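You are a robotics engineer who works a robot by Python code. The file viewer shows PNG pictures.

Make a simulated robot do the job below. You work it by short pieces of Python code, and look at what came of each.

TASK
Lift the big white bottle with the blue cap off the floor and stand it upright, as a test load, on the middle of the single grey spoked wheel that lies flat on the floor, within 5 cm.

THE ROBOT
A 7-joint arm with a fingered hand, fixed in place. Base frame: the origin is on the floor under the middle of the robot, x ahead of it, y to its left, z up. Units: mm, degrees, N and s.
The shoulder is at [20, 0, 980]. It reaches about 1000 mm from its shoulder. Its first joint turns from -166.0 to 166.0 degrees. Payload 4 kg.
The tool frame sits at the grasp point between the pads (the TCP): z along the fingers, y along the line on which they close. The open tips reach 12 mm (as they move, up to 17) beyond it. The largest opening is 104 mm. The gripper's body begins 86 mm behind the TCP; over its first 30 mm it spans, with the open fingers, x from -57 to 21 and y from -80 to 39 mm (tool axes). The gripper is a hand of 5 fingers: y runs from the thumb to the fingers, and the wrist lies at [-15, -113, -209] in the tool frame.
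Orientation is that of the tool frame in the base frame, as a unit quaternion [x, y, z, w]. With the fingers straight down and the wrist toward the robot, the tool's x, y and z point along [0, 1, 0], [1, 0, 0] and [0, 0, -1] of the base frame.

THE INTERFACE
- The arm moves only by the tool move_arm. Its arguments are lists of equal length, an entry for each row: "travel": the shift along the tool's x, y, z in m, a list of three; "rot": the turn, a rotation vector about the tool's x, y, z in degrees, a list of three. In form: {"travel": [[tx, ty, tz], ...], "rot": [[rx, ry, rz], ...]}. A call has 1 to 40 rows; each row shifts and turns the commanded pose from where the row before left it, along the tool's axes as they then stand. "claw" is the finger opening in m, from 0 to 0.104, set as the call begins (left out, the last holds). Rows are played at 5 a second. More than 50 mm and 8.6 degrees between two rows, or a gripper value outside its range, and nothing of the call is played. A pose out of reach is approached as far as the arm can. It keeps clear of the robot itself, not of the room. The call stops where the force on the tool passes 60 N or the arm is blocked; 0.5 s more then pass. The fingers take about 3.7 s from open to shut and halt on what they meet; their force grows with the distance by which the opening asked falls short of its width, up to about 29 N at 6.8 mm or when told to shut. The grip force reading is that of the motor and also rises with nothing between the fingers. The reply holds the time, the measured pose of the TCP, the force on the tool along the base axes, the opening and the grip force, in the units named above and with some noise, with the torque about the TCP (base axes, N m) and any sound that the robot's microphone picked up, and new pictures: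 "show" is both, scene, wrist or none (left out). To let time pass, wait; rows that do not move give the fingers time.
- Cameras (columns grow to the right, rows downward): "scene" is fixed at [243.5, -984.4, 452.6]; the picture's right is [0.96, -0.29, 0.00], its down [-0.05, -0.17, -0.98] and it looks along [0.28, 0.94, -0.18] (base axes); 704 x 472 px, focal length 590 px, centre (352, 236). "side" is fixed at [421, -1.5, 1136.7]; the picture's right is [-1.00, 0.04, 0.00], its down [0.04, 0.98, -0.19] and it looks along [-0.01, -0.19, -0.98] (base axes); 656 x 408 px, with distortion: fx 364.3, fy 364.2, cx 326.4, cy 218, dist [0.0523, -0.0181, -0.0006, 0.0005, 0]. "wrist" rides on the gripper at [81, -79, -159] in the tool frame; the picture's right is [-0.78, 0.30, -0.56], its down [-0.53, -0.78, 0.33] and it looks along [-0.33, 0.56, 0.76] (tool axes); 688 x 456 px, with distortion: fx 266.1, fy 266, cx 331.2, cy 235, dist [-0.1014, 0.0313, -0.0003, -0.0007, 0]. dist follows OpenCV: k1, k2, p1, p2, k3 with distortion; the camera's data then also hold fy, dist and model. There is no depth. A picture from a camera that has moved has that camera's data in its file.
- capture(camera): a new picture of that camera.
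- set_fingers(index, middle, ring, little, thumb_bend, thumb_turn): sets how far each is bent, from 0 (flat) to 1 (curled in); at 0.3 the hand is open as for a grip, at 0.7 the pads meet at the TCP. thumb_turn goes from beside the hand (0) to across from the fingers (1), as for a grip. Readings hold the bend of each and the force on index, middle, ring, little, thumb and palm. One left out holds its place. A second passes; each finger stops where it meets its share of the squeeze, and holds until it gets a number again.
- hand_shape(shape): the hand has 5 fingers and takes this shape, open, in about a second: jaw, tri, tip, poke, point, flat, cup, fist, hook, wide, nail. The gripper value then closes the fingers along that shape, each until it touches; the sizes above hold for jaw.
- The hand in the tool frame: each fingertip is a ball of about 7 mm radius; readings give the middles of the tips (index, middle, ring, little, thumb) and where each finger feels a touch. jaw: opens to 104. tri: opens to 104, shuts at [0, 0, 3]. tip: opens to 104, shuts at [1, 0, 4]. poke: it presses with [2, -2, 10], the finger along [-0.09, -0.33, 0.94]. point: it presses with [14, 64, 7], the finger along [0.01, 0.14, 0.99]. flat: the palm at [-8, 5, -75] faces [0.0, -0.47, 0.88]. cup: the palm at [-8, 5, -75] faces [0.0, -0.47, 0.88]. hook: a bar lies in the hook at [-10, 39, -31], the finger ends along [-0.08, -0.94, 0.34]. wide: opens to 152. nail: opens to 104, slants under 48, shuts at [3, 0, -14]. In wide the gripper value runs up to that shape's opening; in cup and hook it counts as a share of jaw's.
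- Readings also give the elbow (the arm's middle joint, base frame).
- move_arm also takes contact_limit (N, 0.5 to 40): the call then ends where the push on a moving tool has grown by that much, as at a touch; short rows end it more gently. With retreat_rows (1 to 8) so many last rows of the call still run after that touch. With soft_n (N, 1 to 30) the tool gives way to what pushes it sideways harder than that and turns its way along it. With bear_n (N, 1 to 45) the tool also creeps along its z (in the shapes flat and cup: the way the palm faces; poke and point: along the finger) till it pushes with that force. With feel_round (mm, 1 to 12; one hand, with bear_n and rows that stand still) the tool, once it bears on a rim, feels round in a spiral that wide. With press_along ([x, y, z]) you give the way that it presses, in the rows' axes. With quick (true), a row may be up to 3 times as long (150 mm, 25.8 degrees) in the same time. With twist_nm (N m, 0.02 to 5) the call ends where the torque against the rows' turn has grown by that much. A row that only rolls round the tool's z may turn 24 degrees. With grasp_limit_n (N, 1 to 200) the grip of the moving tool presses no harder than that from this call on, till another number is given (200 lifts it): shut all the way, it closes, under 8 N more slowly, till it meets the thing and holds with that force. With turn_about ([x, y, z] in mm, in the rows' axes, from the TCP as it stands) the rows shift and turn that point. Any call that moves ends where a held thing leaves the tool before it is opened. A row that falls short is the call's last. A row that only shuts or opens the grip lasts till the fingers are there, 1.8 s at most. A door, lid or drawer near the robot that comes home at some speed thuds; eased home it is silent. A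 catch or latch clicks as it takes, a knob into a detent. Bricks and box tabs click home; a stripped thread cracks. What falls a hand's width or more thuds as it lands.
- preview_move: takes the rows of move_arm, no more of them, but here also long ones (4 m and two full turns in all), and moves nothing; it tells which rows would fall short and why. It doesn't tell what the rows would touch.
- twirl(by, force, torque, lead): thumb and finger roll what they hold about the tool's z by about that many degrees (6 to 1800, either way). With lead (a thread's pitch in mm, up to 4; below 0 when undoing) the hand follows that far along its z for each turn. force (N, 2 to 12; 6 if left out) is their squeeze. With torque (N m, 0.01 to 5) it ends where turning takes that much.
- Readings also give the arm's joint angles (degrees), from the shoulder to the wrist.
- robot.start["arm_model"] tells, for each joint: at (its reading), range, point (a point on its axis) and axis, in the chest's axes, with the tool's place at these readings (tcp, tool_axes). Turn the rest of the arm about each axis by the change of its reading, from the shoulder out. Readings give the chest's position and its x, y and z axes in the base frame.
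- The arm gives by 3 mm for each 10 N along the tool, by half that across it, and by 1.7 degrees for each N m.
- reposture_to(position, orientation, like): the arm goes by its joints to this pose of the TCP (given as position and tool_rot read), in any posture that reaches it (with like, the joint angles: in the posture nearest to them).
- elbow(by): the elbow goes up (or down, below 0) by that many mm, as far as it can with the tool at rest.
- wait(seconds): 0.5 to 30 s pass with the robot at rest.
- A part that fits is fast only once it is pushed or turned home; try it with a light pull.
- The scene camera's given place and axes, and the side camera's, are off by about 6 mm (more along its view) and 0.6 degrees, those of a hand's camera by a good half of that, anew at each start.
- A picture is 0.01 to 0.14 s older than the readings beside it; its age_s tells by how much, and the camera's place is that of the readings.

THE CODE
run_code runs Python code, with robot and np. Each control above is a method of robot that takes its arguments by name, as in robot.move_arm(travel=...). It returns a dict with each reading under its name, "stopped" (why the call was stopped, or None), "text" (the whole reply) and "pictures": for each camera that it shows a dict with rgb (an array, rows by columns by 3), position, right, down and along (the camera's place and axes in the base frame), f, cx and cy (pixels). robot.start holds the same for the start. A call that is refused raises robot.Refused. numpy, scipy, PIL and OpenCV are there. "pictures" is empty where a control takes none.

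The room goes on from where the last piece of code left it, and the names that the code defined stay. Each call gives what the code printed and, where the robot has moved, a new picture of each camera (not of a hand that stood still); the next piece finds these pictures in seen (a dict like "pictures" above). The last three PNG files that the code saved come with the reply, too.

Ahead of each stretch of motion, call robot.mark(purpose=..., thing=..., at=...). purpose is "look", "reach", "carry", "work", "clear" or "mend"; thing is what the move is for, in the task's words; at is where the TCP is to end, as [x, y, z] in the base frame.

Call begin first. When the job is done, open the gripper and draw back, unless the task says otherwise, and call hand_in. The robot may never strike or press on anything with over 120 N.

Request:
begin()

```text
The code runs in /workdir/runs/start0.
time: 0.0
position: [219.6, -459.9, 468.0]
tool_rot: [0.708, 0.706, -0.001, 0.0]
wrist_force: [-0.3, 0.4, -0.1]
moment: [0.05, 0.02, -0.01]
opening: 103.8
finger_force: 0.1
shape: jaw
bend: [0.3, 0.3, 0.3, 0.3, 0.3, 0.97]
finger forces: [0.1, 0.1, 0.1, 0.0, 0.0, 0.1]
fingertips: [[5.6, 57.6, 3.3], [-10.9, 59.4, 3.6], [-28.6, 59.3, -0.5], [-42.8, 56.8, -18.7], [0.4, -58.8, 2.1]]
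joint angles: [106.3, 89.3, 35.1, 82.7, 3.0, 17.6, -105.7]
elbow: [-86.2, -366.9, 983.4]
chest position: [-0.3, -0.3, 980.3]
chest axes: [[1.0, 0.0, 0.0], [0.0, 1.0, 0.0], [0.0, 0.0, 1.0]]
at 0 s; pictures: scene, wrist, side
```

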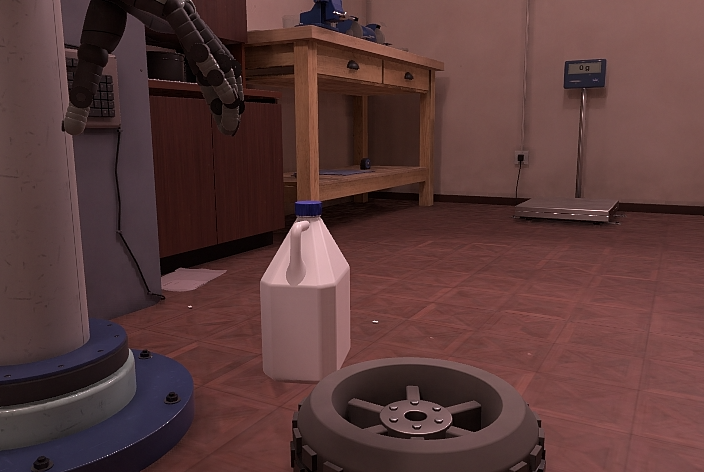

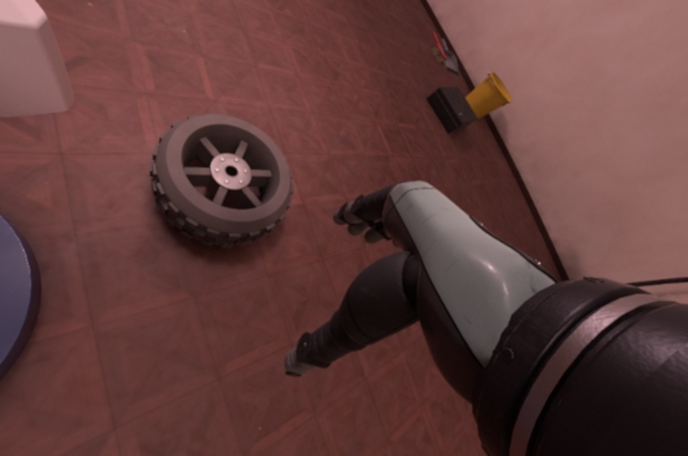

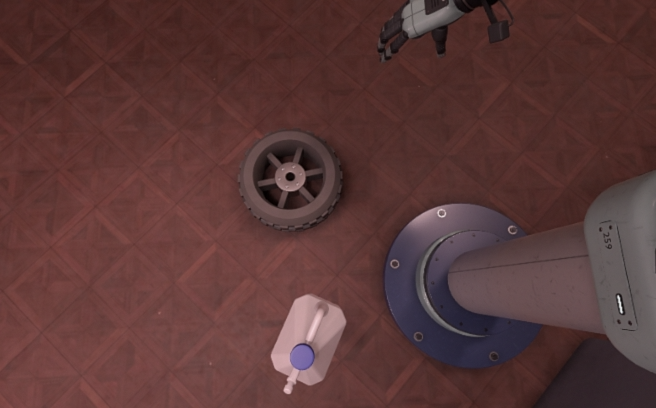

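```python
import cv2, json
from PIL import Image
S=robot.start
print(S.keys())
print(S['arm_model'])
for k,p in S['pictures'].items():
    print(k,{a:b for a,b in p.items() if a!='rgb'})
def crop(p,box,sc,name,g=1.0):
    im=p['rgb'] if isinstance(p,dict) else p
    im=Image.fromarray(np.clip(255*(im/255.)**g,0,255).astype(np.uint8)).crop(box)
    im.resize((im.width*sc,im.height*sc),Image.BICUBIC).save(name)
P=S['pictures']
crop(P['scene'],(230,180,390,400),5,'a.png',0.8)
crop(P['side'],(250,280,370,408),8,'b.png',0.8)
crop(P['side'],(225,115,355,245),7,'c.png',0.7)
```

```text
dict_keys(['stopped', 'text', 'time', 'position', 'tool_rot', 'wrist_force', 'moment', 'opening', 'finger_force', 'shape', 'bend', 'finger forces', 'fingertips', 'joint angles', 'elbow', 'chest position', 'chest axes', 'pictures', 'arm_model'])
{'at': [106.35, 89.31, 35.1, 82.68, 2.96, 17.57, -105.72], 'range': [[-164.0, 164.0], [-84.0, 118.0], [-147.0, 147.0], [2.0, 152.0], [-164.0, 164.0], [-115.0, 115.0], [-172.0, 172.0]], 'point': [[20.0, 0.0, -190.0], [20.0, 0.0, 0.0], [-12.1, -109.4, 1.4], [-87.0, -364.6, 4.6], [-25.1, -400.1, -93.9], [106.3, -475.6, -303.2], [148.5, -475.8, -359.0]], 'axis': [[0.0, 0.0, -1.0], [0.9596, -0.2815, 0.0], [-0.2815, -0.9595, 0.0121], [0.787, -0.2236, 0.5749], [0.5086, -0.2922, -0.8099], [0.768, -0.2713, 0.5802], [0.6024, -0.0017, -0.7982]], 'slides': [False, False, False, False, False, False, False], 'tcp': [220.0, -461.0, -512.3], 'tool_axes': [[0.0013, 1.0, -0.0011], [1.0, -0.0013, 0.0007], [0.0007, -0.0011, -1.0]]}
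scene {'position': array([ 243.5, -984.4,  452.6]), 'right': array([ 0.9584, -0.2853,  0.    ]), 'down': array([-0.0519, -0.1743, -0.9833]), 'along': array([ 0.2805,  0.9425, -0.1819]), 'f': 590.1, 'cx': 352.0, 'cy': 236.0, 'age_s': 0.139}
wrist {'position': array([ 142. , -379.1,  626.1]), 'right': array([ 0.2941, -0.7768,  0.5568]), 'down': array([-0.7779, -0.5331, -0.3327]), 'along': array([ 0.5553, -0.3354, -0.7611]), 'f': 266.1, 'cx': 331.2, 'cy': 235.0, 'fy': 266.0, 'dist': array([-0.1014,  0.0313, -0.0003, -0.0007,  0.    ]), 'model': 'radial', 'age_s': 0.129}
side {'position': array([ 421. ,   -1.5, 1136.7]), 'right': array([-0.9993,  0.0366,  0.    ]), 'down': array([ 0.0359,  0.9805, -0.1931]), 'along': array([-0.0071, -0.1929, -0.9812]), 'f': 364.3, 'cx': 326.4, 'cy': 218.0, 'fy': 364.2, 'dist': array([ 0.0523, -0.0181, -0.0006,  0.0005,  0.    ]), 'model': 'radial', 'age_s': 0.124}
at 0 s; pictures: a.png, b.png, c.png
```

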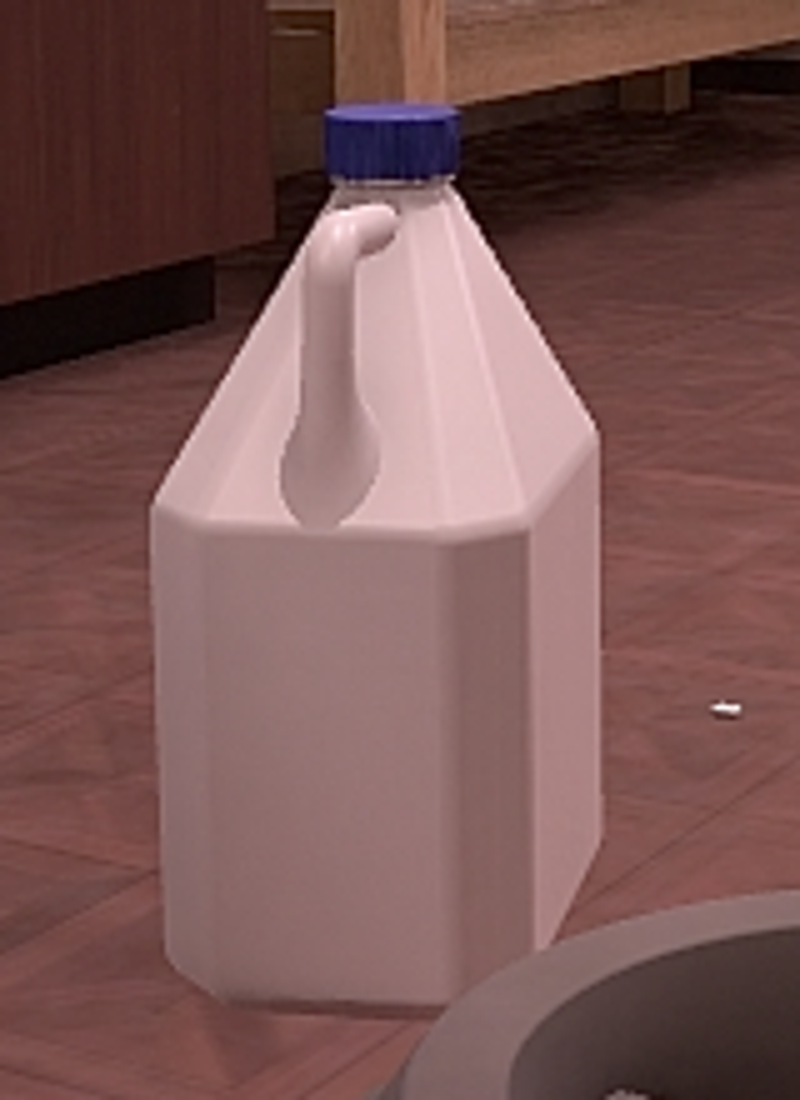

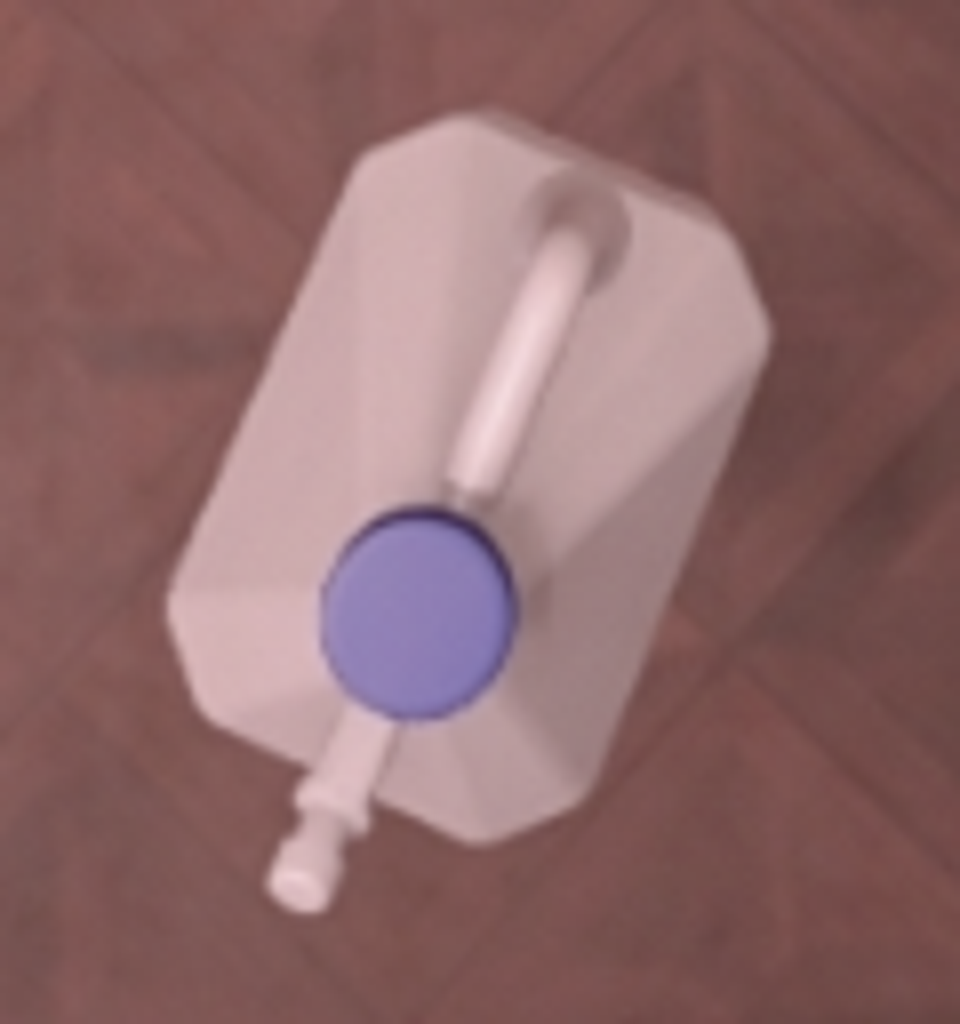

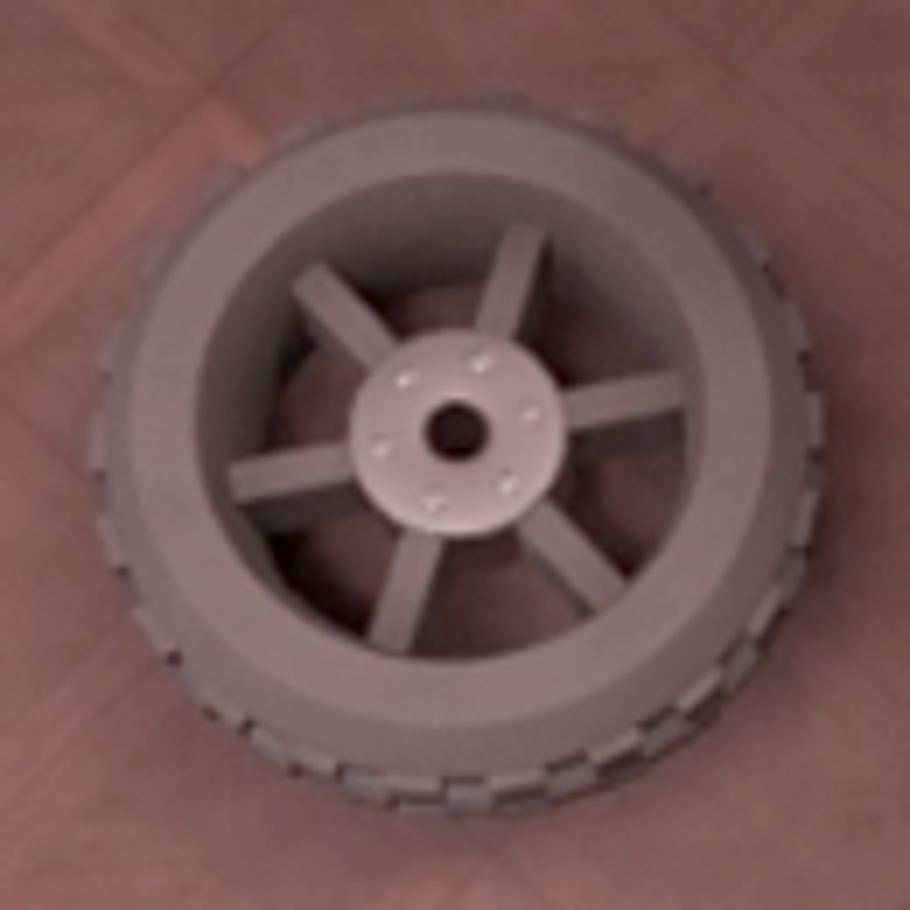

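```python
def ray(p,uv):
    K=np.array([[p['f'],0,p['cx']],[0,p.get('fy',p['f']),p['cy']],[0,0,1]])
    d=np.array(p.get('dist',np.zeros(5)),float)
    n=cv2.undistortPointsIter(np.array([[uv]],float),K,d,None,None,(3,100,1e-9))[0,0]
    v=n[0]*np.array(p['right'])+n[1]*np.array(p['down'])+np.array(p['along'])
    return np.array(p['position'],float),v/np.linalg.norm(v)
def proj(p,X):
    X=np.atleast_2d(np.array(X,float))-np.array(p['position'])
    R=np.array([p['right'],p['down'],p['along']])
    K=np.array([[p['f'],0,p['cx']],[0,p.get('fy',p['f']),p['cy']],[0,0,1]])
    d=np.array(p.get('dist',np.zeros(5)),float)
    return cv2.projectPoints((X@R.T).reshape(-1,1,3),np.zeros(3),np.zeros(3),K,d)[0].reshape(-1,2)
def tri(*obs):
    A=np.zeros((3,3));b=np.zeros(3);rs=[ray(p,uv) for p,uv in obs]
    for o,v in rs:
        M=np.eye(3)-np.outer(v,v);A+=M;b+=M@o
    X=np.linalg.solve(A,b)
    return X.round(1),[round(float(np.linalg.norm(np.cross(X-o,v))),1) for o,v in rs]
def onz(p,uv,z):
    o,v=ray(p,uv);return (o+v*(z-o[2])/v[2]).round(1)
def ca(x,y): return (230+(x+.5)/5-.5,180+(y+.5)/5-.5)
def cb(x,y): return (250+(x+.5)/8-.5,280+(y+.5)/8-.5)
def cc(x,y): return (225+(x+.5)/7-.5,115+(y+.5)/7-.5)
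sc,sd,wr=P['scene'],P['side'],P['wrist']
print('cap top',tri((sc,ca(392,110)),(sd,cb(418,620))))
print('hub',tri((sc,(415,415.5)),(sd,cc(457,431))),tri((sc,(415,415.5)),(sd,cc(457,431)),(wr,(231.5,171))))
# shoulder corners
for n,a,b in [('s1',(152,510),(772,335)),('s2',(207,527),(722,228)),('s3',(443,535),(467,118)),('s4',(527,527),(360,160)),('s5',(598,430),(168,600))]:
    print(n,tri((sc,ca(*a)),(sd,cb(*b))))
for a in [(166,958),(222,1000),(445,1008),(603,840)]:
    print(onz(sc,ca(*a),0))
print('handle base',tri((sc,ca(329,470)),(sd,cb(575,230))))
crop(sc,(280,345,560,472),4,'a.png',0.7)
crop(wr,(135,100,310,260),6,'b.png',0.7)
crop(sc,(40,0,280,150),4,'c.png',0.6)
```

```text
cap top (array([483. , 136.2, 309.2]), [4.4, 4.4])
hub (array([ 518.6, -338.8,   91.1]), [0.7, 0.7]) (array([ 519.9, -332.1,   91.7]), [4.0, 6.3, 8.1])
s1 (array([378. ,  78.5, 171.5]), [4.2, 4.2])
s2 (array([392.8,  44.8, 172.5]), [4.6, 4.6])
s3 (array([472.4,   7.5, 172.9]), [3.4, 3.4])
s4 (array([507. ,  19.5, 170. ]), [3.0, 3.0])
s5 (array([570.5, 150. , 171.9]), [4.5, 4.5])
[381.   66.8  -0. ]
[395.2  23.3  -0. ]
[471.5  -6.5   0. ]
[572.9 135.7   0. ]
handle base (array([438.5,  43. , 190.7]), [3.4, 3.4])
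at 0 s; pictures: a.png, b.png, c.png
```

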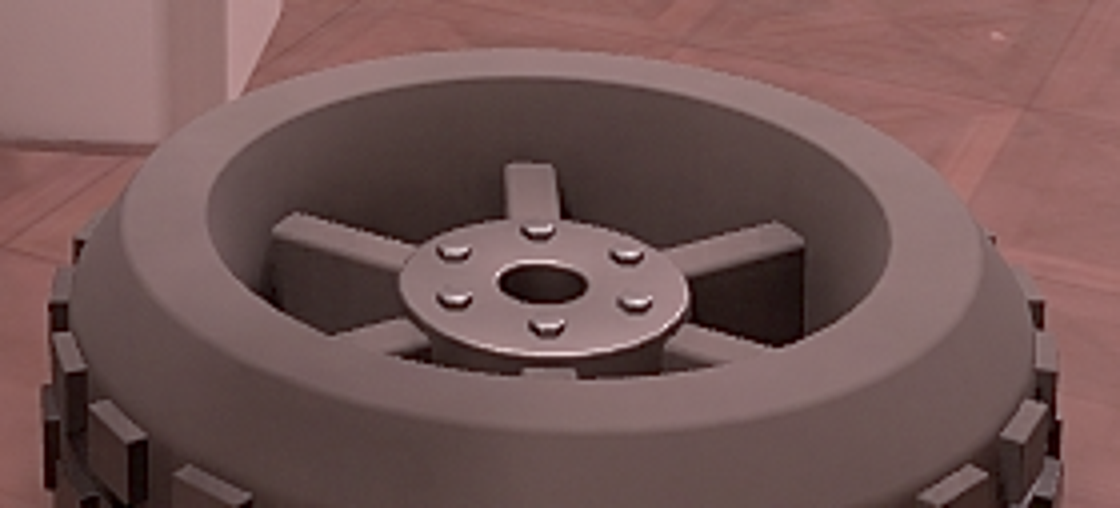

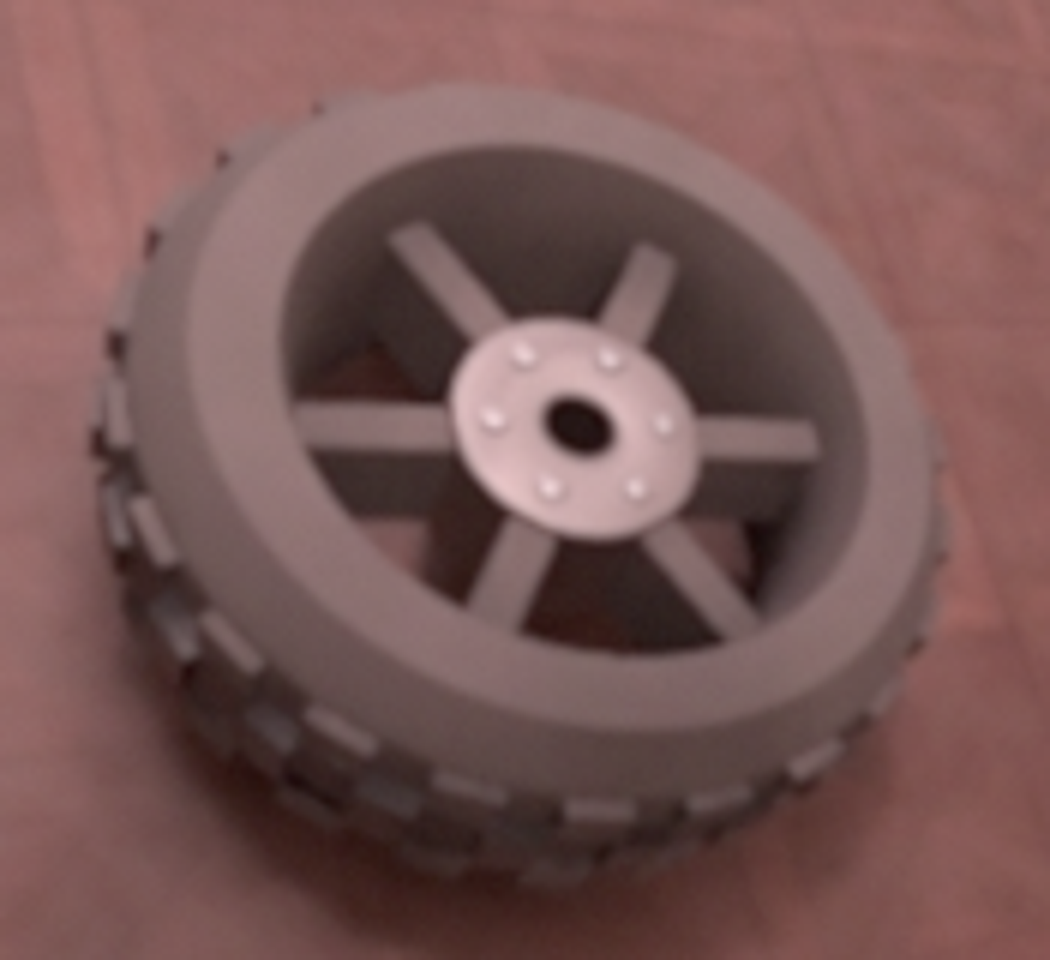

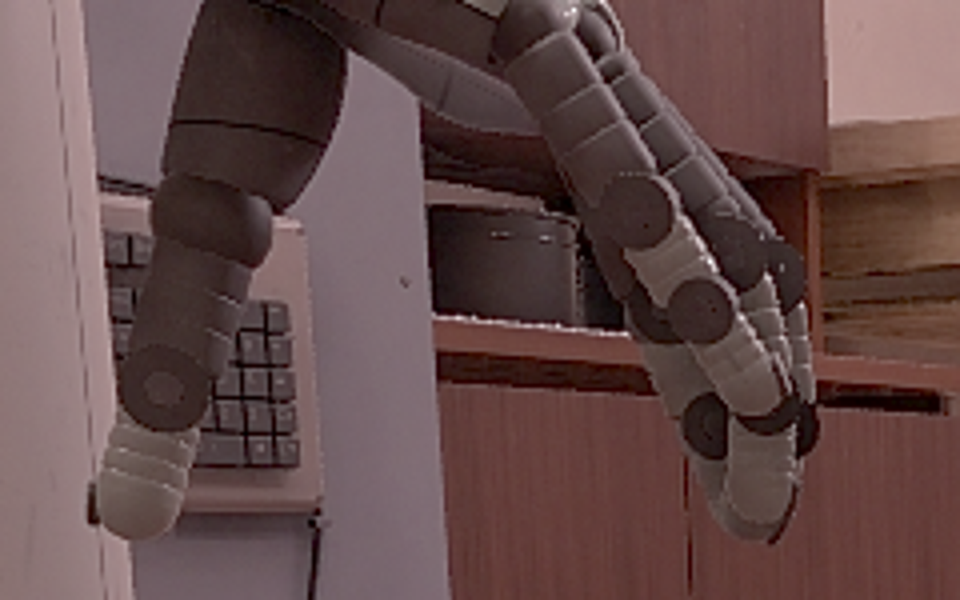

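```python
from scipy.optimize import least_squares
def cs(x,y): return (280+(x+.5)/4-.5,345+(y+.5)/4-.5)
def cw(x,y): return (135+(x+.5)/6-.5,100+(y+.5)/6-.5)
inner={'scene':[cs(*a) for a in [(206,215),(530,76),(892,240),(570,379),(300,318),(800,342),(300,122),(780,128)]],
'side':[cc(*a) for a in [(195,415),(450,172),(706,415),(450,660)]],
'wrist':[cw(*a) for a in [(281,340),(510,145),(868,470),(640,657)]]}
outer={'scene':[cs(*a) for a in [(120,220),(530,48),(984,255),(580,433)]],
'side':[cc(*a) for a in [(131,415),(450,110),(771,415),(450,728)]],
'wrist':[cw(*a) for a in [(188,330),(490,86),(930,480),(650,730)]]}
for cams in (['scene','side','wrist'],['scene','side'],['scene','wrist'],['side','wrist']):
    def res(v):
        r=[]
        for c in cams:
            for uv in inner[c]:
                o,d=ray(P[c],uv);X=o+d*(v[2]-o[2])/d[2]; r.append(np.linalg.norm(X[:2]-v[:2])-v[3])
            for uv in outer[c]:
                o,d=ray(P[c],uv);X=o+d*(v[2]-o[2])/d[2]; r.append(np.linalg.norm(X[:2]-v[:2])-v[4])
        return r
    s=least_squares(res,[520,-335,100,100,130]);print(cams,s.x.round(1),np.abs(s.fun).max().round(1))
print(tri((sd,cc(457,431)),(wr,cw(579,425))),tri((sc,cs(541,283)),(wr,cw(579,425))))
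pts=[(772,335),(722,228),(467,118),(360,160),(168,600),(205,718),(480,847),(590,797)]
C=np.array([onz(sd,cb(*a),172) for a in pts]);print(C,C.mean(0));print(np.linalg.norm(C-C.mean(0),axis=1))
print(np.linalg.norm(C-np.roll(C,-1,0),axis=1))
print(onz(sd,cb(320,620),309),onz(sd,cb(516,620),309))
crop(sd,(370,190,560,380),5,'a.png',0.7)
crop(sc,(0,300,240,472),4,'b.png',0.7)
crop(sd,(360,0,520,80),6,'c.png',0.6)
```

```text
['scene', 'side', 'wrist'] [ 522.  -331.5  114.2  106.9  135. ] 11.0
['scene', 'side'] [ 519.3 -338.8  117.   105.5  133.3] 4.7
['scene', 'wrist'] [ 528.4 -321.8  108.   108.6  137.3] 4.0
['side', 'wrist'] [ 513.4 -328.5  135.2  104.6  131.4] 5.6
(array([ 513.4, -328.2,  109.5]), [4.9, 4.9]) (array([ 527.5, -321.7,   82.4]), [1.2, 1.2])
[[373.9  79.1 172. ]
 [388.3  45.6 172. ]
 [469.1   8.2 172. ]
 [503.9  20.1 172. ]
 [566.1 151.1 172. ]
 [554.7 185.8 172. ]
 [470.7 225.9 172. ]
 [436.5 213.  172. ]] [470.4 116.1 172. ]
[103.35013304 108.21580291 107.90783104 101.67718525 101.89941119
 109.38272258 109.80040984 102.65875511]
[ 36.46381768  89.0359478   36.77839039 145.01668869  36.52464921
  93.08066394  36.55201773 147.81058825]
[504.9 136.1 309. ] [452.6 138.1 309. ]
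at 0 s; pictures: a.png, b.png, c.png
```

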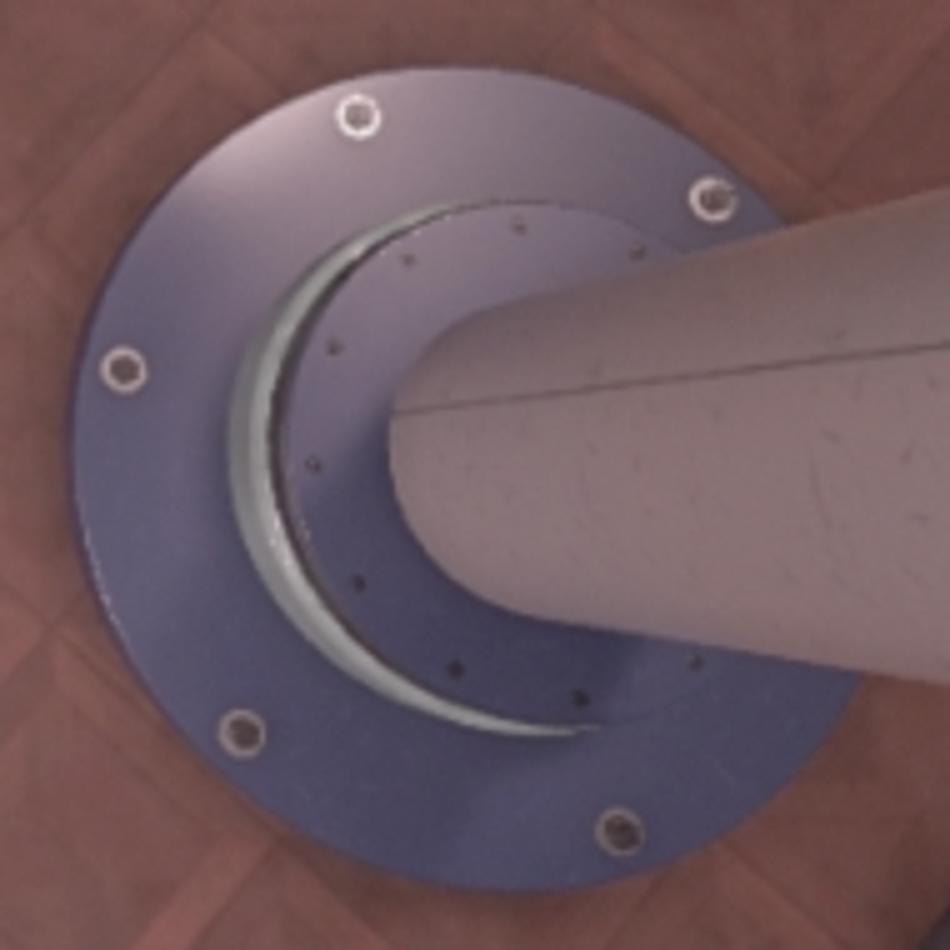

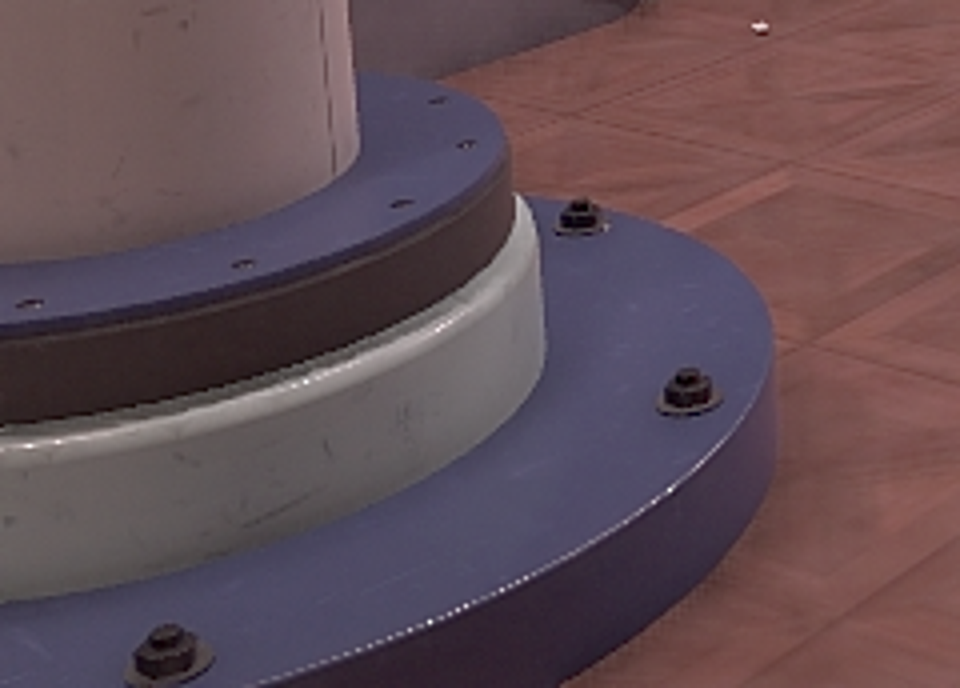

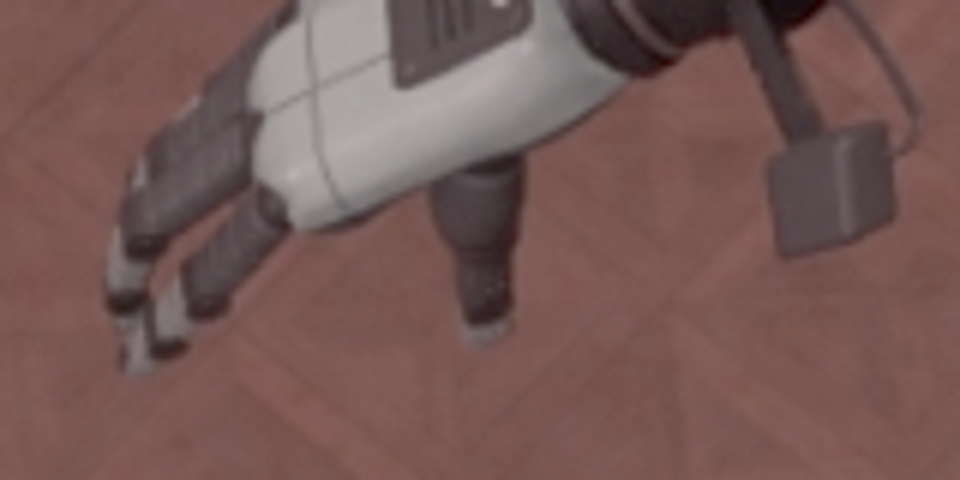

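```python
# average several captures for less grain
def avgcap(cam,n=6):
    ims=[]
    for i in range(n):
        r=robot.capture(camera=cam);p=r['pictures'][cam];ims.append(p['rgb'].astype(float))
    q=dict(p);q['rgb']=np.mean(ims,0);return q,r
A={}
for c in ['scene','side','wrist']:
    A[c],r=avgcap(c)
print(r['text'])
def floorimg(p,x0=150,x1=1300,y0=-800,y1=500,st=2.0):
    xs=np.arange(x0,x1,st);ys=np.arange(y0,y1,st)
    X,Y=np.meshgrid(xs,ys);W=np.c_[X.ravel(),Y.ravel(),np.zeros(X.size)]
    uv=proj(p,W).reshape(X.shape+(2,)).astype(np.float32)
    return cv2.remap(p['rgb'].astype(np.float32),uv[...,0],uv[...,1],cv2.INTER_CUBIC)
F={c:floorimg(A[c]) for c in A}
def hp(im):
    g=im.mean(2);return (cv2.GaussianBlur(g,(0,0),1.2)-cv2.GaussianBlur(g,(0,0),10))/(cv2.GaussianBlur(g,(0,0),10)+5)
Image.fromarray(np.clip(128+1200*np.hstack([hp(F[c]) for c in F]),0,255).astype(np.uint8)).save('a.png')
```

```text
taken
at 0 s; pictures: a.png
```

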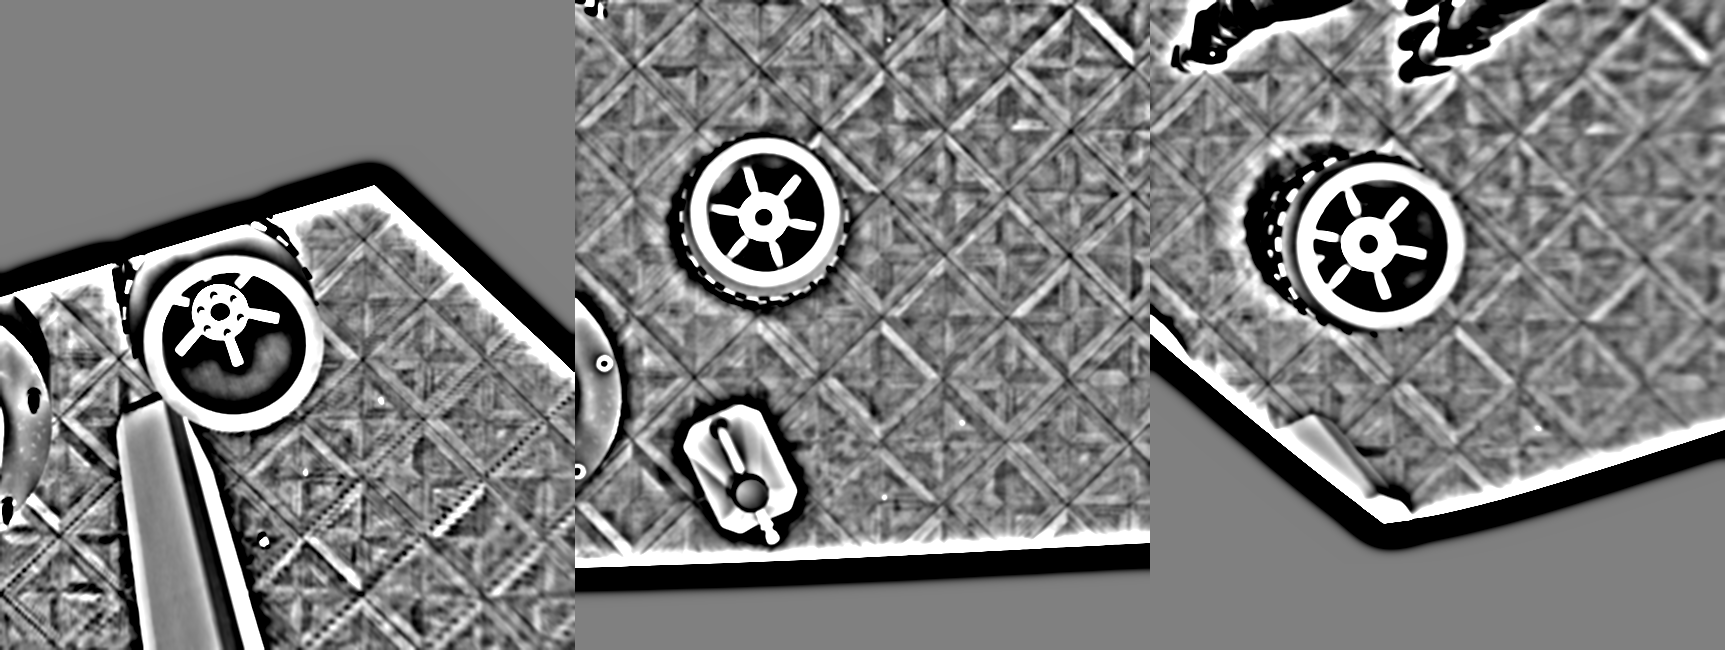

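```python
from scipy.spatial.transform import Rotation as Rot, Slerp
def adj(p,v):
    q=dict(p);R=Rot.from_rotvec(np.radians(v[3:6])).as_matrix()
    q['position']=np.array(p['position'])+v[:3]
    for k in('right','down','along'):q[k]=R@np.array(p[k])
    return q
def fmatch(pa,pb,sr=32,h=22,thr=0.55,x0=-100,x1=1300,y0=-800,y1=500,st=2.0):
    a=hp(floorimg(pa,x0,x1,y0,y1,st));b=hp(floorimg(pb,x0,x1,y0,y1,st));out=[]
    for j in range(h+sr,a.shape[0]-h-sr,22):
        for i in range(h+sr,a.shape[1]-h-sr,22):
            t=a[j-h:j+h+1,i-h:i+h+1]
            if t.std()<0.01 or np.abs(t).max()>0.2: continue
            w=np.clip(b[j-h-sr:j+h+sr+1,i-h-sr:i+h+sr+1],-.2,.2)
            m=cv2.matchTemplate(w,t,cv2.TM_CCOEFF_NORMED);_,mx,_,(u,v)=cv2.minMaxLoc(m)
            if mx<thr or not(0<u<2*sr and 0<v<2*sr):continue
            du=.5*(m[v,u-1]-m[v,u+1])/(m[v,u-1]-2*m[v,u]+m[v,u+1]);dv=.5*(m[v-1,u]-m[v+1,u])/(m[v-1,u]-2*m[v,u]+m[v+1,u])
            Xa=np.array([x0+i*st,y0+j*st,0]);Xb=Xa+[(u+du-sr)*st,(v+dv-sr)*st,0]
            out.append((proj(pa,Xa)[0],proj(pb,Xb)[0],Xa,Xb-Xa,mx))
    return out
M1=fmatch(A['scene'],A['side']);M2=fmatch(A['wrist'],A['side'],sr=15,thr=0.65)
print(len(M1),len(M2))
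for m in M1[::4]:print(m[2],m[3].round(1),round(m[4],2))
def ce(x,y): return (370+(x+.5)/5-.5,190+(y+.5)/5-.5)
def cf(x,y): return (0+(x+.5)/4-.5,300+(y+.5)/4-.5)
feats={'hub':{'scene':cs(541,283),'side':cc(457,431),'wrist':cw(579,425)},
'cap':{'scene':ca(392,112),'side':cb(418,620)},
'b1':{'scene':cf(170,668),'side':ce(358,116)},'b2':{'scene':cf(689,402),'side':ce(123,368)},'b3':{'scene':cf(581,226),'side':ce(241,733)},
's2':{'scene':ca(207,527),'side':cb(722,228)},'s3':{'scene':ca(443,535),'side':cb(467,118)},'s4':{'scene':ca(527,527),'side':cb(360,160)}}
R0=Rot.from_quat(S['tool_rot']).as_matrix();thumb=np.array(S['position'])+R0@np.array(S['fingertips'][4])
print([proj(A[c],thumb) for c in A])
known=[('scene',(40+137/4,508/4),thumb,1.5),('side',(360+486/6,328/6),thumb,1.5),('wrist',(295,366),thumb,3)]
bolts=[ce(712,199),ce(358,116),ce(123,368),ce(241,733),ce(618,832)]
def cams_of(v): return {c:adj(A[c],v[6*i:6*i+6]) for i,c in enumerate(['scene','side','wrist'])}
def onz_(p,uv,z):
    o,d=ray(p,uv);return o+d*(z-o[2])/d[2]
def tri_(obs):
    Am=np.zeros((3,3));b=np.zeros(3)
    for p,uv in obs:
        o,v=ray(p,uv);M=np.eye(3)-np.outer(v,v);Am+=M;b+=M@o
    return np.linalg.solve(Am,b)
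def res(v):
    Cs=cams_of(v);r=[]
    r+=list(v[:12]/np.array([4,4,4,.4,.4,.4]*2))+list(v[12:18]/np.array([2.2]*3+[.25]*3))
    for m in M1:r+=list((proj(Cs['scene'],onz_(Cs['side'],m[1],0))[0]-m[0])/0.7)
    for m in M2[::3]:r+=list((proj(Cs['wrist'],onz_(Cs['side'],m[1],0))[0]-m[0])/0.5)
    for f in feats.values():
        X=tri_([(Cs[c],uv) for c,uv in f.items()])
        for c,uv in f.items():r+=list((proj(Cs[c],X)[0]-uv)/0.4)
    for c,uv,X,s in known:r+=list((proj(Cs[c],X)[0]-uv)/s)
    return np.array(r)
s=least_squares(res,np.zeros(18),loss='soft_l1',diff_step=None,x_scale=[4,4,4,.4,.4,.4]*3)
print(s.x.round(2).reshape(3,6),np.sqrt(np.mean(s.fun**2)),s.fun[-40:].round(1))
V=s.x;Cs=cams_of(V)
for n,f in feats.items():print(n,tri(*[(Cs[c],uv) for c,uv in f.items()]))
```

```text
86 299
[ 844. -296.    0.] [12.  30.8  0. ] 0.93
[ 932. -252.    0.] [12.8 33.2  0. ] 0.86
[ 976. -208.    0.] [13.3 35.4  0. ] 0.91
[ 932. -164.    0.] [13.2 35.7  0. ] 0.94
[ 316. -120.    0.] [ 0.8 35.8  0. ] 0.87
[ 976. -120.    0.] [12.1 39.   0. ] 0.94
[ 52. -76.   0.] [-53.8   3.5   0. ] 0.65
[888. -76.   0.] [11.3 39.9  0. ] 0.92
[1064.  -76.    0.] [14.8 41.3  0. ] 0.93
[360. -32.   0.] [ 0.4 31.9  0. ] 0.58
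[1064.  -32.    0.] [13.9 43.2  0. ] 0.94
[844.  12.   0.] [10.9 44.4  0. ] 0.65
[1108.   12.    0.] [15.4 45.3  0. ] 0.92
[844.  56.   0.] [10.9 46.1  0. ] 0.64
[1020.   56.    0.] [13.7 46.7  0. ] 0.93
[272. 100.   0.] [-4.1 44.6  0. ] 0.77
[844. 100.   0.] [11.1 50.3  0. ] 0.72
[1020.  100.    0.] [13.7 48.7  0. ] 0.92
[272. 144.   0.] [-3.7 47.4  0. ] 0.81
[932. 144.   0.] [11.2 52.1  0. ] 0.72
[1108.  144.    0.] [16.5 52.2  0. ] 0.87
[844. 188.   0.] [11.2 49.6  0. ] 0.56
[array([[ 63.93998529, 109.75891981]]), array([[446.64783574,  55.55516227]]), array([[296.47956815, 367.47054792]])]
[[-2.66 10.08  6.37  0.58  0.23  0.44]
 [-1.1   2.22  8.67  0.38  0.28 -0.41]
 [-1.44 -2.09  0.96 -0.03  0.22 -0.04]] 3.2521069867564707 [ 0.1 -0.4  0.1  0.3  0.2  0.4 -0.2  0.1 -0.1  0.   0.1 -0.   0.   0.1
  0.5  0.   0.3  0.1  0.7  0.1  0.5  0.  -1.4  0.  -0.9 -0.1 -0.2  0.
 -0.1  0.   0.5 -0.   0.4  0.1 -1.2 -1.4  0.2 -0.4 -0.3 -1.1]
hub (array([ 508.6, -327. ,  105.5]), [0.2, 0.2, 0.3])
cap (array([474.2, 143.1, 326. ]), [0.1, 0.1])
b1 (array([  52.3, -208.8,   45.8]), [0.0, 0.0])
b2 (array([207.9, -61.2,  46.3]), [0.3, 0.3])
b3 (array([157.1, 149.4,  45.6]), [0.5, 0.5])
s2 (array([384.1,  53.9, 189.7]), [0.9, 0.9])
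s3 (array([463.1,  16.4, 189.9]), [0.1, 0.1])
s4 (array([497.3,  28.1, 187.2]), [0.4, 0.4])
at 0 s; pictures: none, as the robot has not moved
```

```python
M1=[m for m in M1 if np.linalg.norm(proj(Cs['scene'],onz_(Cs['side'],m[1],0))[0]-m[0])<1.5]
M2=[m for m in M2 if np.linalg.norm(proj(Cs['wrist'],onz_(Cs['side'],m[1],0))[0]-m[0])<1.2]
print(len(M1),len(M2))
def res2(v):
    r=list(res(v[:18]));Cs=cams_of(v)
    for k,uv in enumerate(bolts):
        a=np.radians(v[18]+60*(k-1));r+=list((proj(Cs['side'],[v[19]*np.cos(a),v[19]*np.sin(a),46])[0]-uv)/0.5)
    return np.array(r)
s=least_squares(res2,np.r_[V,-76,216],loss='soft_l1',x_scale=[4,4,4,.4,.4,.4]*3+[1,1])
V=s.x[:18];Cs=cams_of(V);print(s.x.round(2),np.sqrt(np.mean(s.fun**2)))
for n,f in feats.items():print(n,tri(*[(Cs[c],uv) for c,uv in f.items()]))
def resw(v):
    r=[]
    for c in Cs:
        for L,k in((inner,3),(outer,4)):
            for uv in L[c]: r.append(np.linalg.norm(onz_(Cs[c],uv,v[2])[:2]-v[:2])-v[k])
    return r
s=least_squares(resw,[520,-335,100,100,130]);print('wheel',s.x.round(1),np.abs(s.fun).max().round(1));WH=s.x
C=np.array([onz(Cs['side'],cb(*a),188) for a in pts]);print(C,C.mean(0));print(np.linalg.norm(C-C.mean(0),axis=1));print(np.linalg.norm(C-np.roll(C,-1,0),axis=1))
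for a in [(166,958),(222,1000),(445,1008),(603,840)]: print(onz(Cs['scene'],ca(*a),0))
print(onz(Cs['side'],cb(320,620),325),onz(Cs['side'],cb(516,620),325))
crop(A['scene'],(250,330,370,400),9,'a.png',0.8)
crop(A['scene'],(270,195,345,295),10,'b.png',0.8)
crop(A['wrist'],(0,0,100,130),7,'c.png',0.8)
```

```text
78 292
[-2.6800e+00  1.1560e+01  5.9300e+00  6.0000e-01  2.6000e-01  4.8000e-01
 -1.5600e+00  1.8600e+00  8.6100e+00  4.2000e-01  3.3000e-01 -3.4000e-01
 -1.9900e+00 -2.3900e+00  1.1700e+00 -0.0000e+00  2.6000e-01  4.0000e-02
 -7.6310e+01  2.1562e+02] 0.43778891811883175
hub (array([ 507.4, -326.5,  105.8]), [0.3, 0.2, 0.2])
cap (array([472.9, 143.3, 326. ]), [0.2, 0.2])
b1 (array([  51.6, -208.9,   46.6]), [0.2, 0.2])
b2 (array([206.8, -61.1,  46.9]), [0.1, 0.1])
b3 (array([155.8, 149.3,  46.3]), [0.2, 0.2])
s2 (array([382.8,  54.1, 190. ]), [1.1, 1.1])
s3 (array([461.8,  16.7, 190.1]), [0.2, 0.2])
s4 (array([496. ,  28.4, 187.4]), [0.3, 0.3])
wheel [ 507.9 -326.9  131.3  105.   132.3] 3.2
[[367.5  87.7 188. ]
 [381.6  54.3 188. ]
 [461.7  16.7 188. ]
 [496.3  28.3 188. ]
 [558.8 158.  188. ]
 [547.8 192.6 188. ]
 [464.6 233.1 188. ]
 [430.5 220.5 188. ]] [463.6 123.9 188. ]
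[102.69201527 107.55538108 107.21683636 101.03786419 101.12294497
 108.67074123 109.20457866 102.11351527]
[ 36.25424113  88.48598759  36.492739   143.97340032  36.30647325
  92.53372358  36.35340424 146.98584966]
[372.1 123.2   0. ]
[387.   77.1   0. ]
[465.9  45.3   0. ]
[570.4 196.   -0. ]
[498.7 142.3 325. ] [446.8 144.7 325. ]
at 0 s; pictures: a.png, b.png, c.png
```

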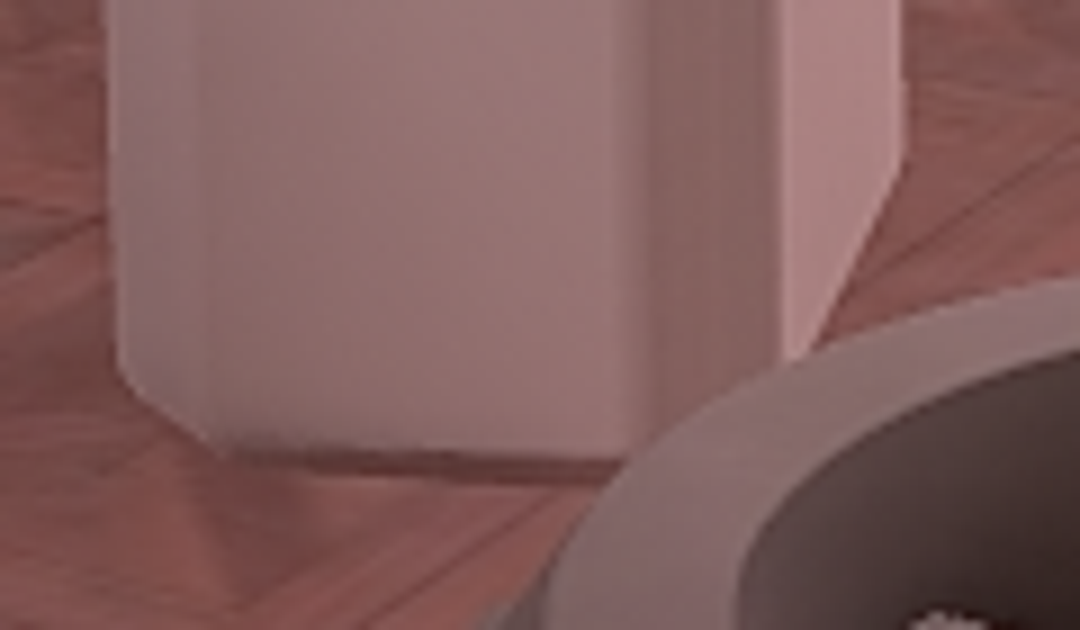

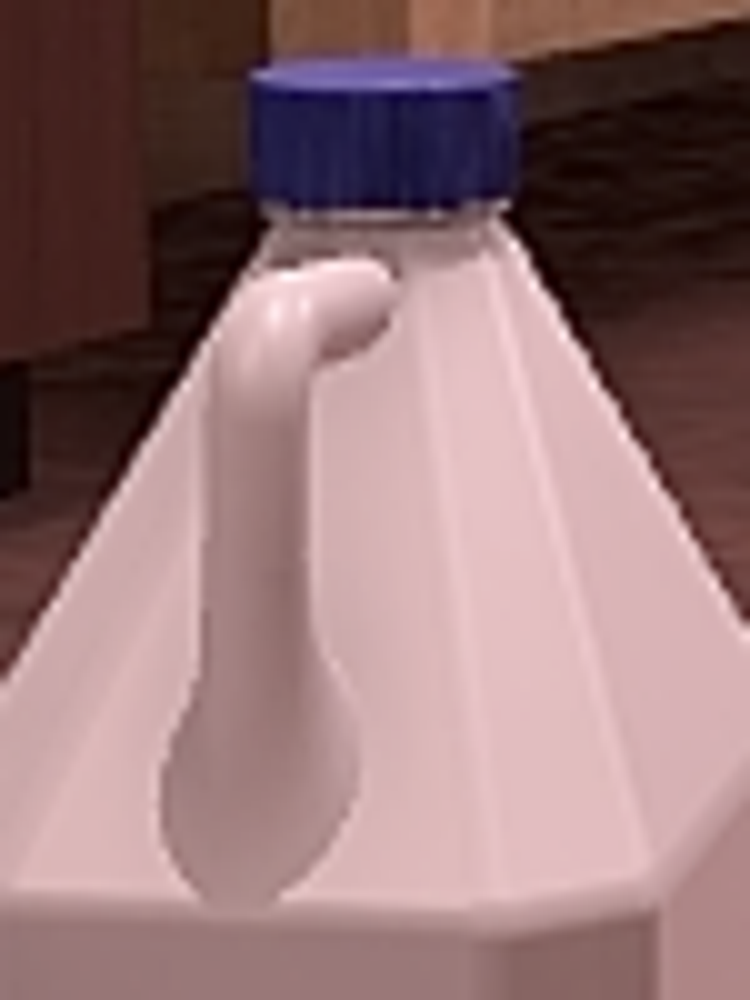

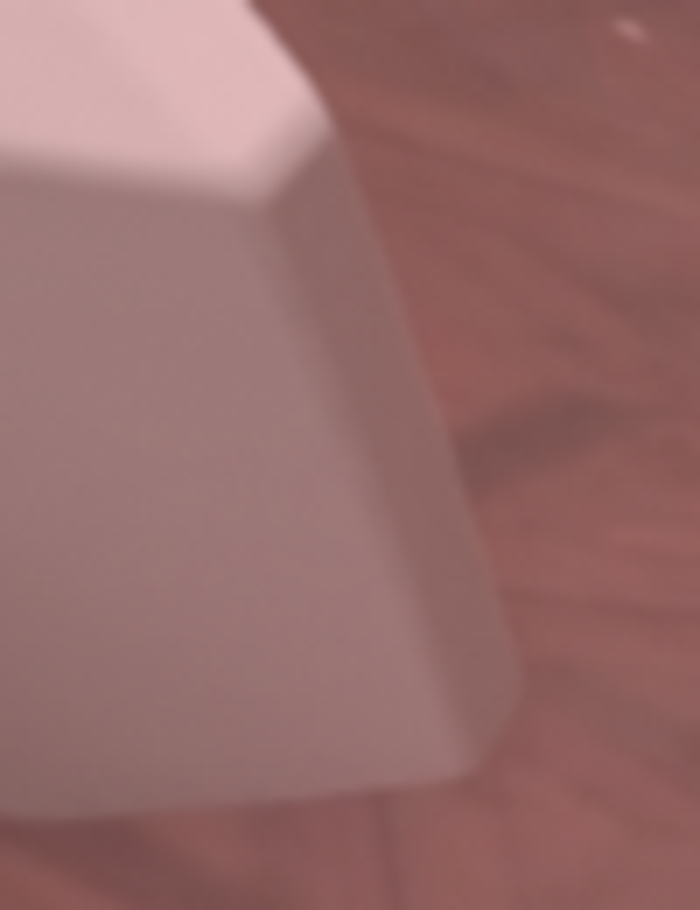

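```python
def mk(x0,y0,s): return lambda x,y:(x0+(x+.5)/s-.5,y0+(y+.5)/s-.5)
g1=mk(250,330,9);g2=mk(270,195,10);g3=mk(0,0,7)
print('s3 top',tri((Cs['scene'],g2(490,925)),(Cs['wrist'],g3(255,205)),(Cs['side'],cb(467,118))))
print('s4 top',tri((Cs['scene'],g2(655,900)),(Cs['wrist'],g3(335,125)),(Cs['side'],cb(360,160))))
print('s3 bot',tri((Cs['scene'],g1(630,460)),(Cs['wrist'],g3(470,772))))
print('s4 bot',onz(Cs['wrist'],g3(525,705),0),onz(Cs['wrist'],g3(525,705),15))
def aty(p,uv,y):
    o,d=ray(p,uv);return (o+d*(y-o[1])/d[1]).round(1)
print(aty(Cs['scene'],g1(620,459),17),aty(Cs['scene'],g1(600,484),17),aty(Cs['scene'],g1(905,160),158),aty(Cs['scene'],g1(118,365),88),aty(Cs['scene'],g1(205,440),54))
print('cap',aty(Cs['scene'],g2(385,90),118),aty(Cs['scene'],g2(385,208),118),aty(Cs['scene'],g2(385,225),120),aty(Cs['scene'],g2(360,260),112))
print('spoke top',tri((Cs['scene'],cs(803,243)),(Cs['side'],cc(230,465)),(Cs['wrist'],cw(675,262))))
X=tri((Cs['scene'],cs(803,243)),(Cs['side'],cc(230,465)))[0]
X2=tri((Cs['scene'],cs(505,165)),(Cs['wrist'],cw(388,238)));print(X2)
print(aty(Cs['wrist'],cw(368,335),X2[0][1]),[onz(Cs['wrist'],cw(368,335),z) for z in(30,40,50)])
print([onz(Cs['wrist'],cw(818,458),z) for z in(93,)],[onz(Cs['wrist'],cw(778,520),z) for z in(30,40,50,60)])
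crop(A['scene'],(280,345,560,472),5,'a.png',0.5)
crop(A['wrist'],(135,100,310,260),6,'b.png',0.5)
```

```text
s3 top (array([462.4,  15.5, 188.7]), [0.8, 1.8, 1.4])
s4 top (array([496. ,  27.5, 187.3]), [1.2, 1.7, 0.9])
s3 bot (array([461.9,  15.6,  14.6]), [0.8, 0.8])
s4 bot [500.7  33.7   0. ] [492.1  23.8  15. ]
[459.4  17.   14. ] [455.2  17.    9.2] [559.5 158.   15.5] [367.7  88.   16.9] [380.8  54.   12.7]
cap [467.8 118.  326.1] [467.4 118.  303.5] [467.7 120.  300. ] [461.1 112.  294.7]
spoke top (array([ 604.4, -316.4,  101.1]), [0.5, 0.6, 0.8])
(array([ 531.7, -232.4,  101.5]), [0.0, 0.0])
[ 539.3 -232.4   29.4] [array([ 538.9, -232.6,   30. ]), array([ 532.2, -235. ,   40. ]), array([ 525.5, -237.5,   50. ])]
[array([ 571. , -406.2,   93. ])] [array([ 579.4, -409.2,   30. ]), array([ 572.1, -408.7,   40. ]), array([ 564.7, -408.3,   50. ]), array([ 557.4, -407.8,   60. ])]
at 0 s; pictures: a.png, b.png
```

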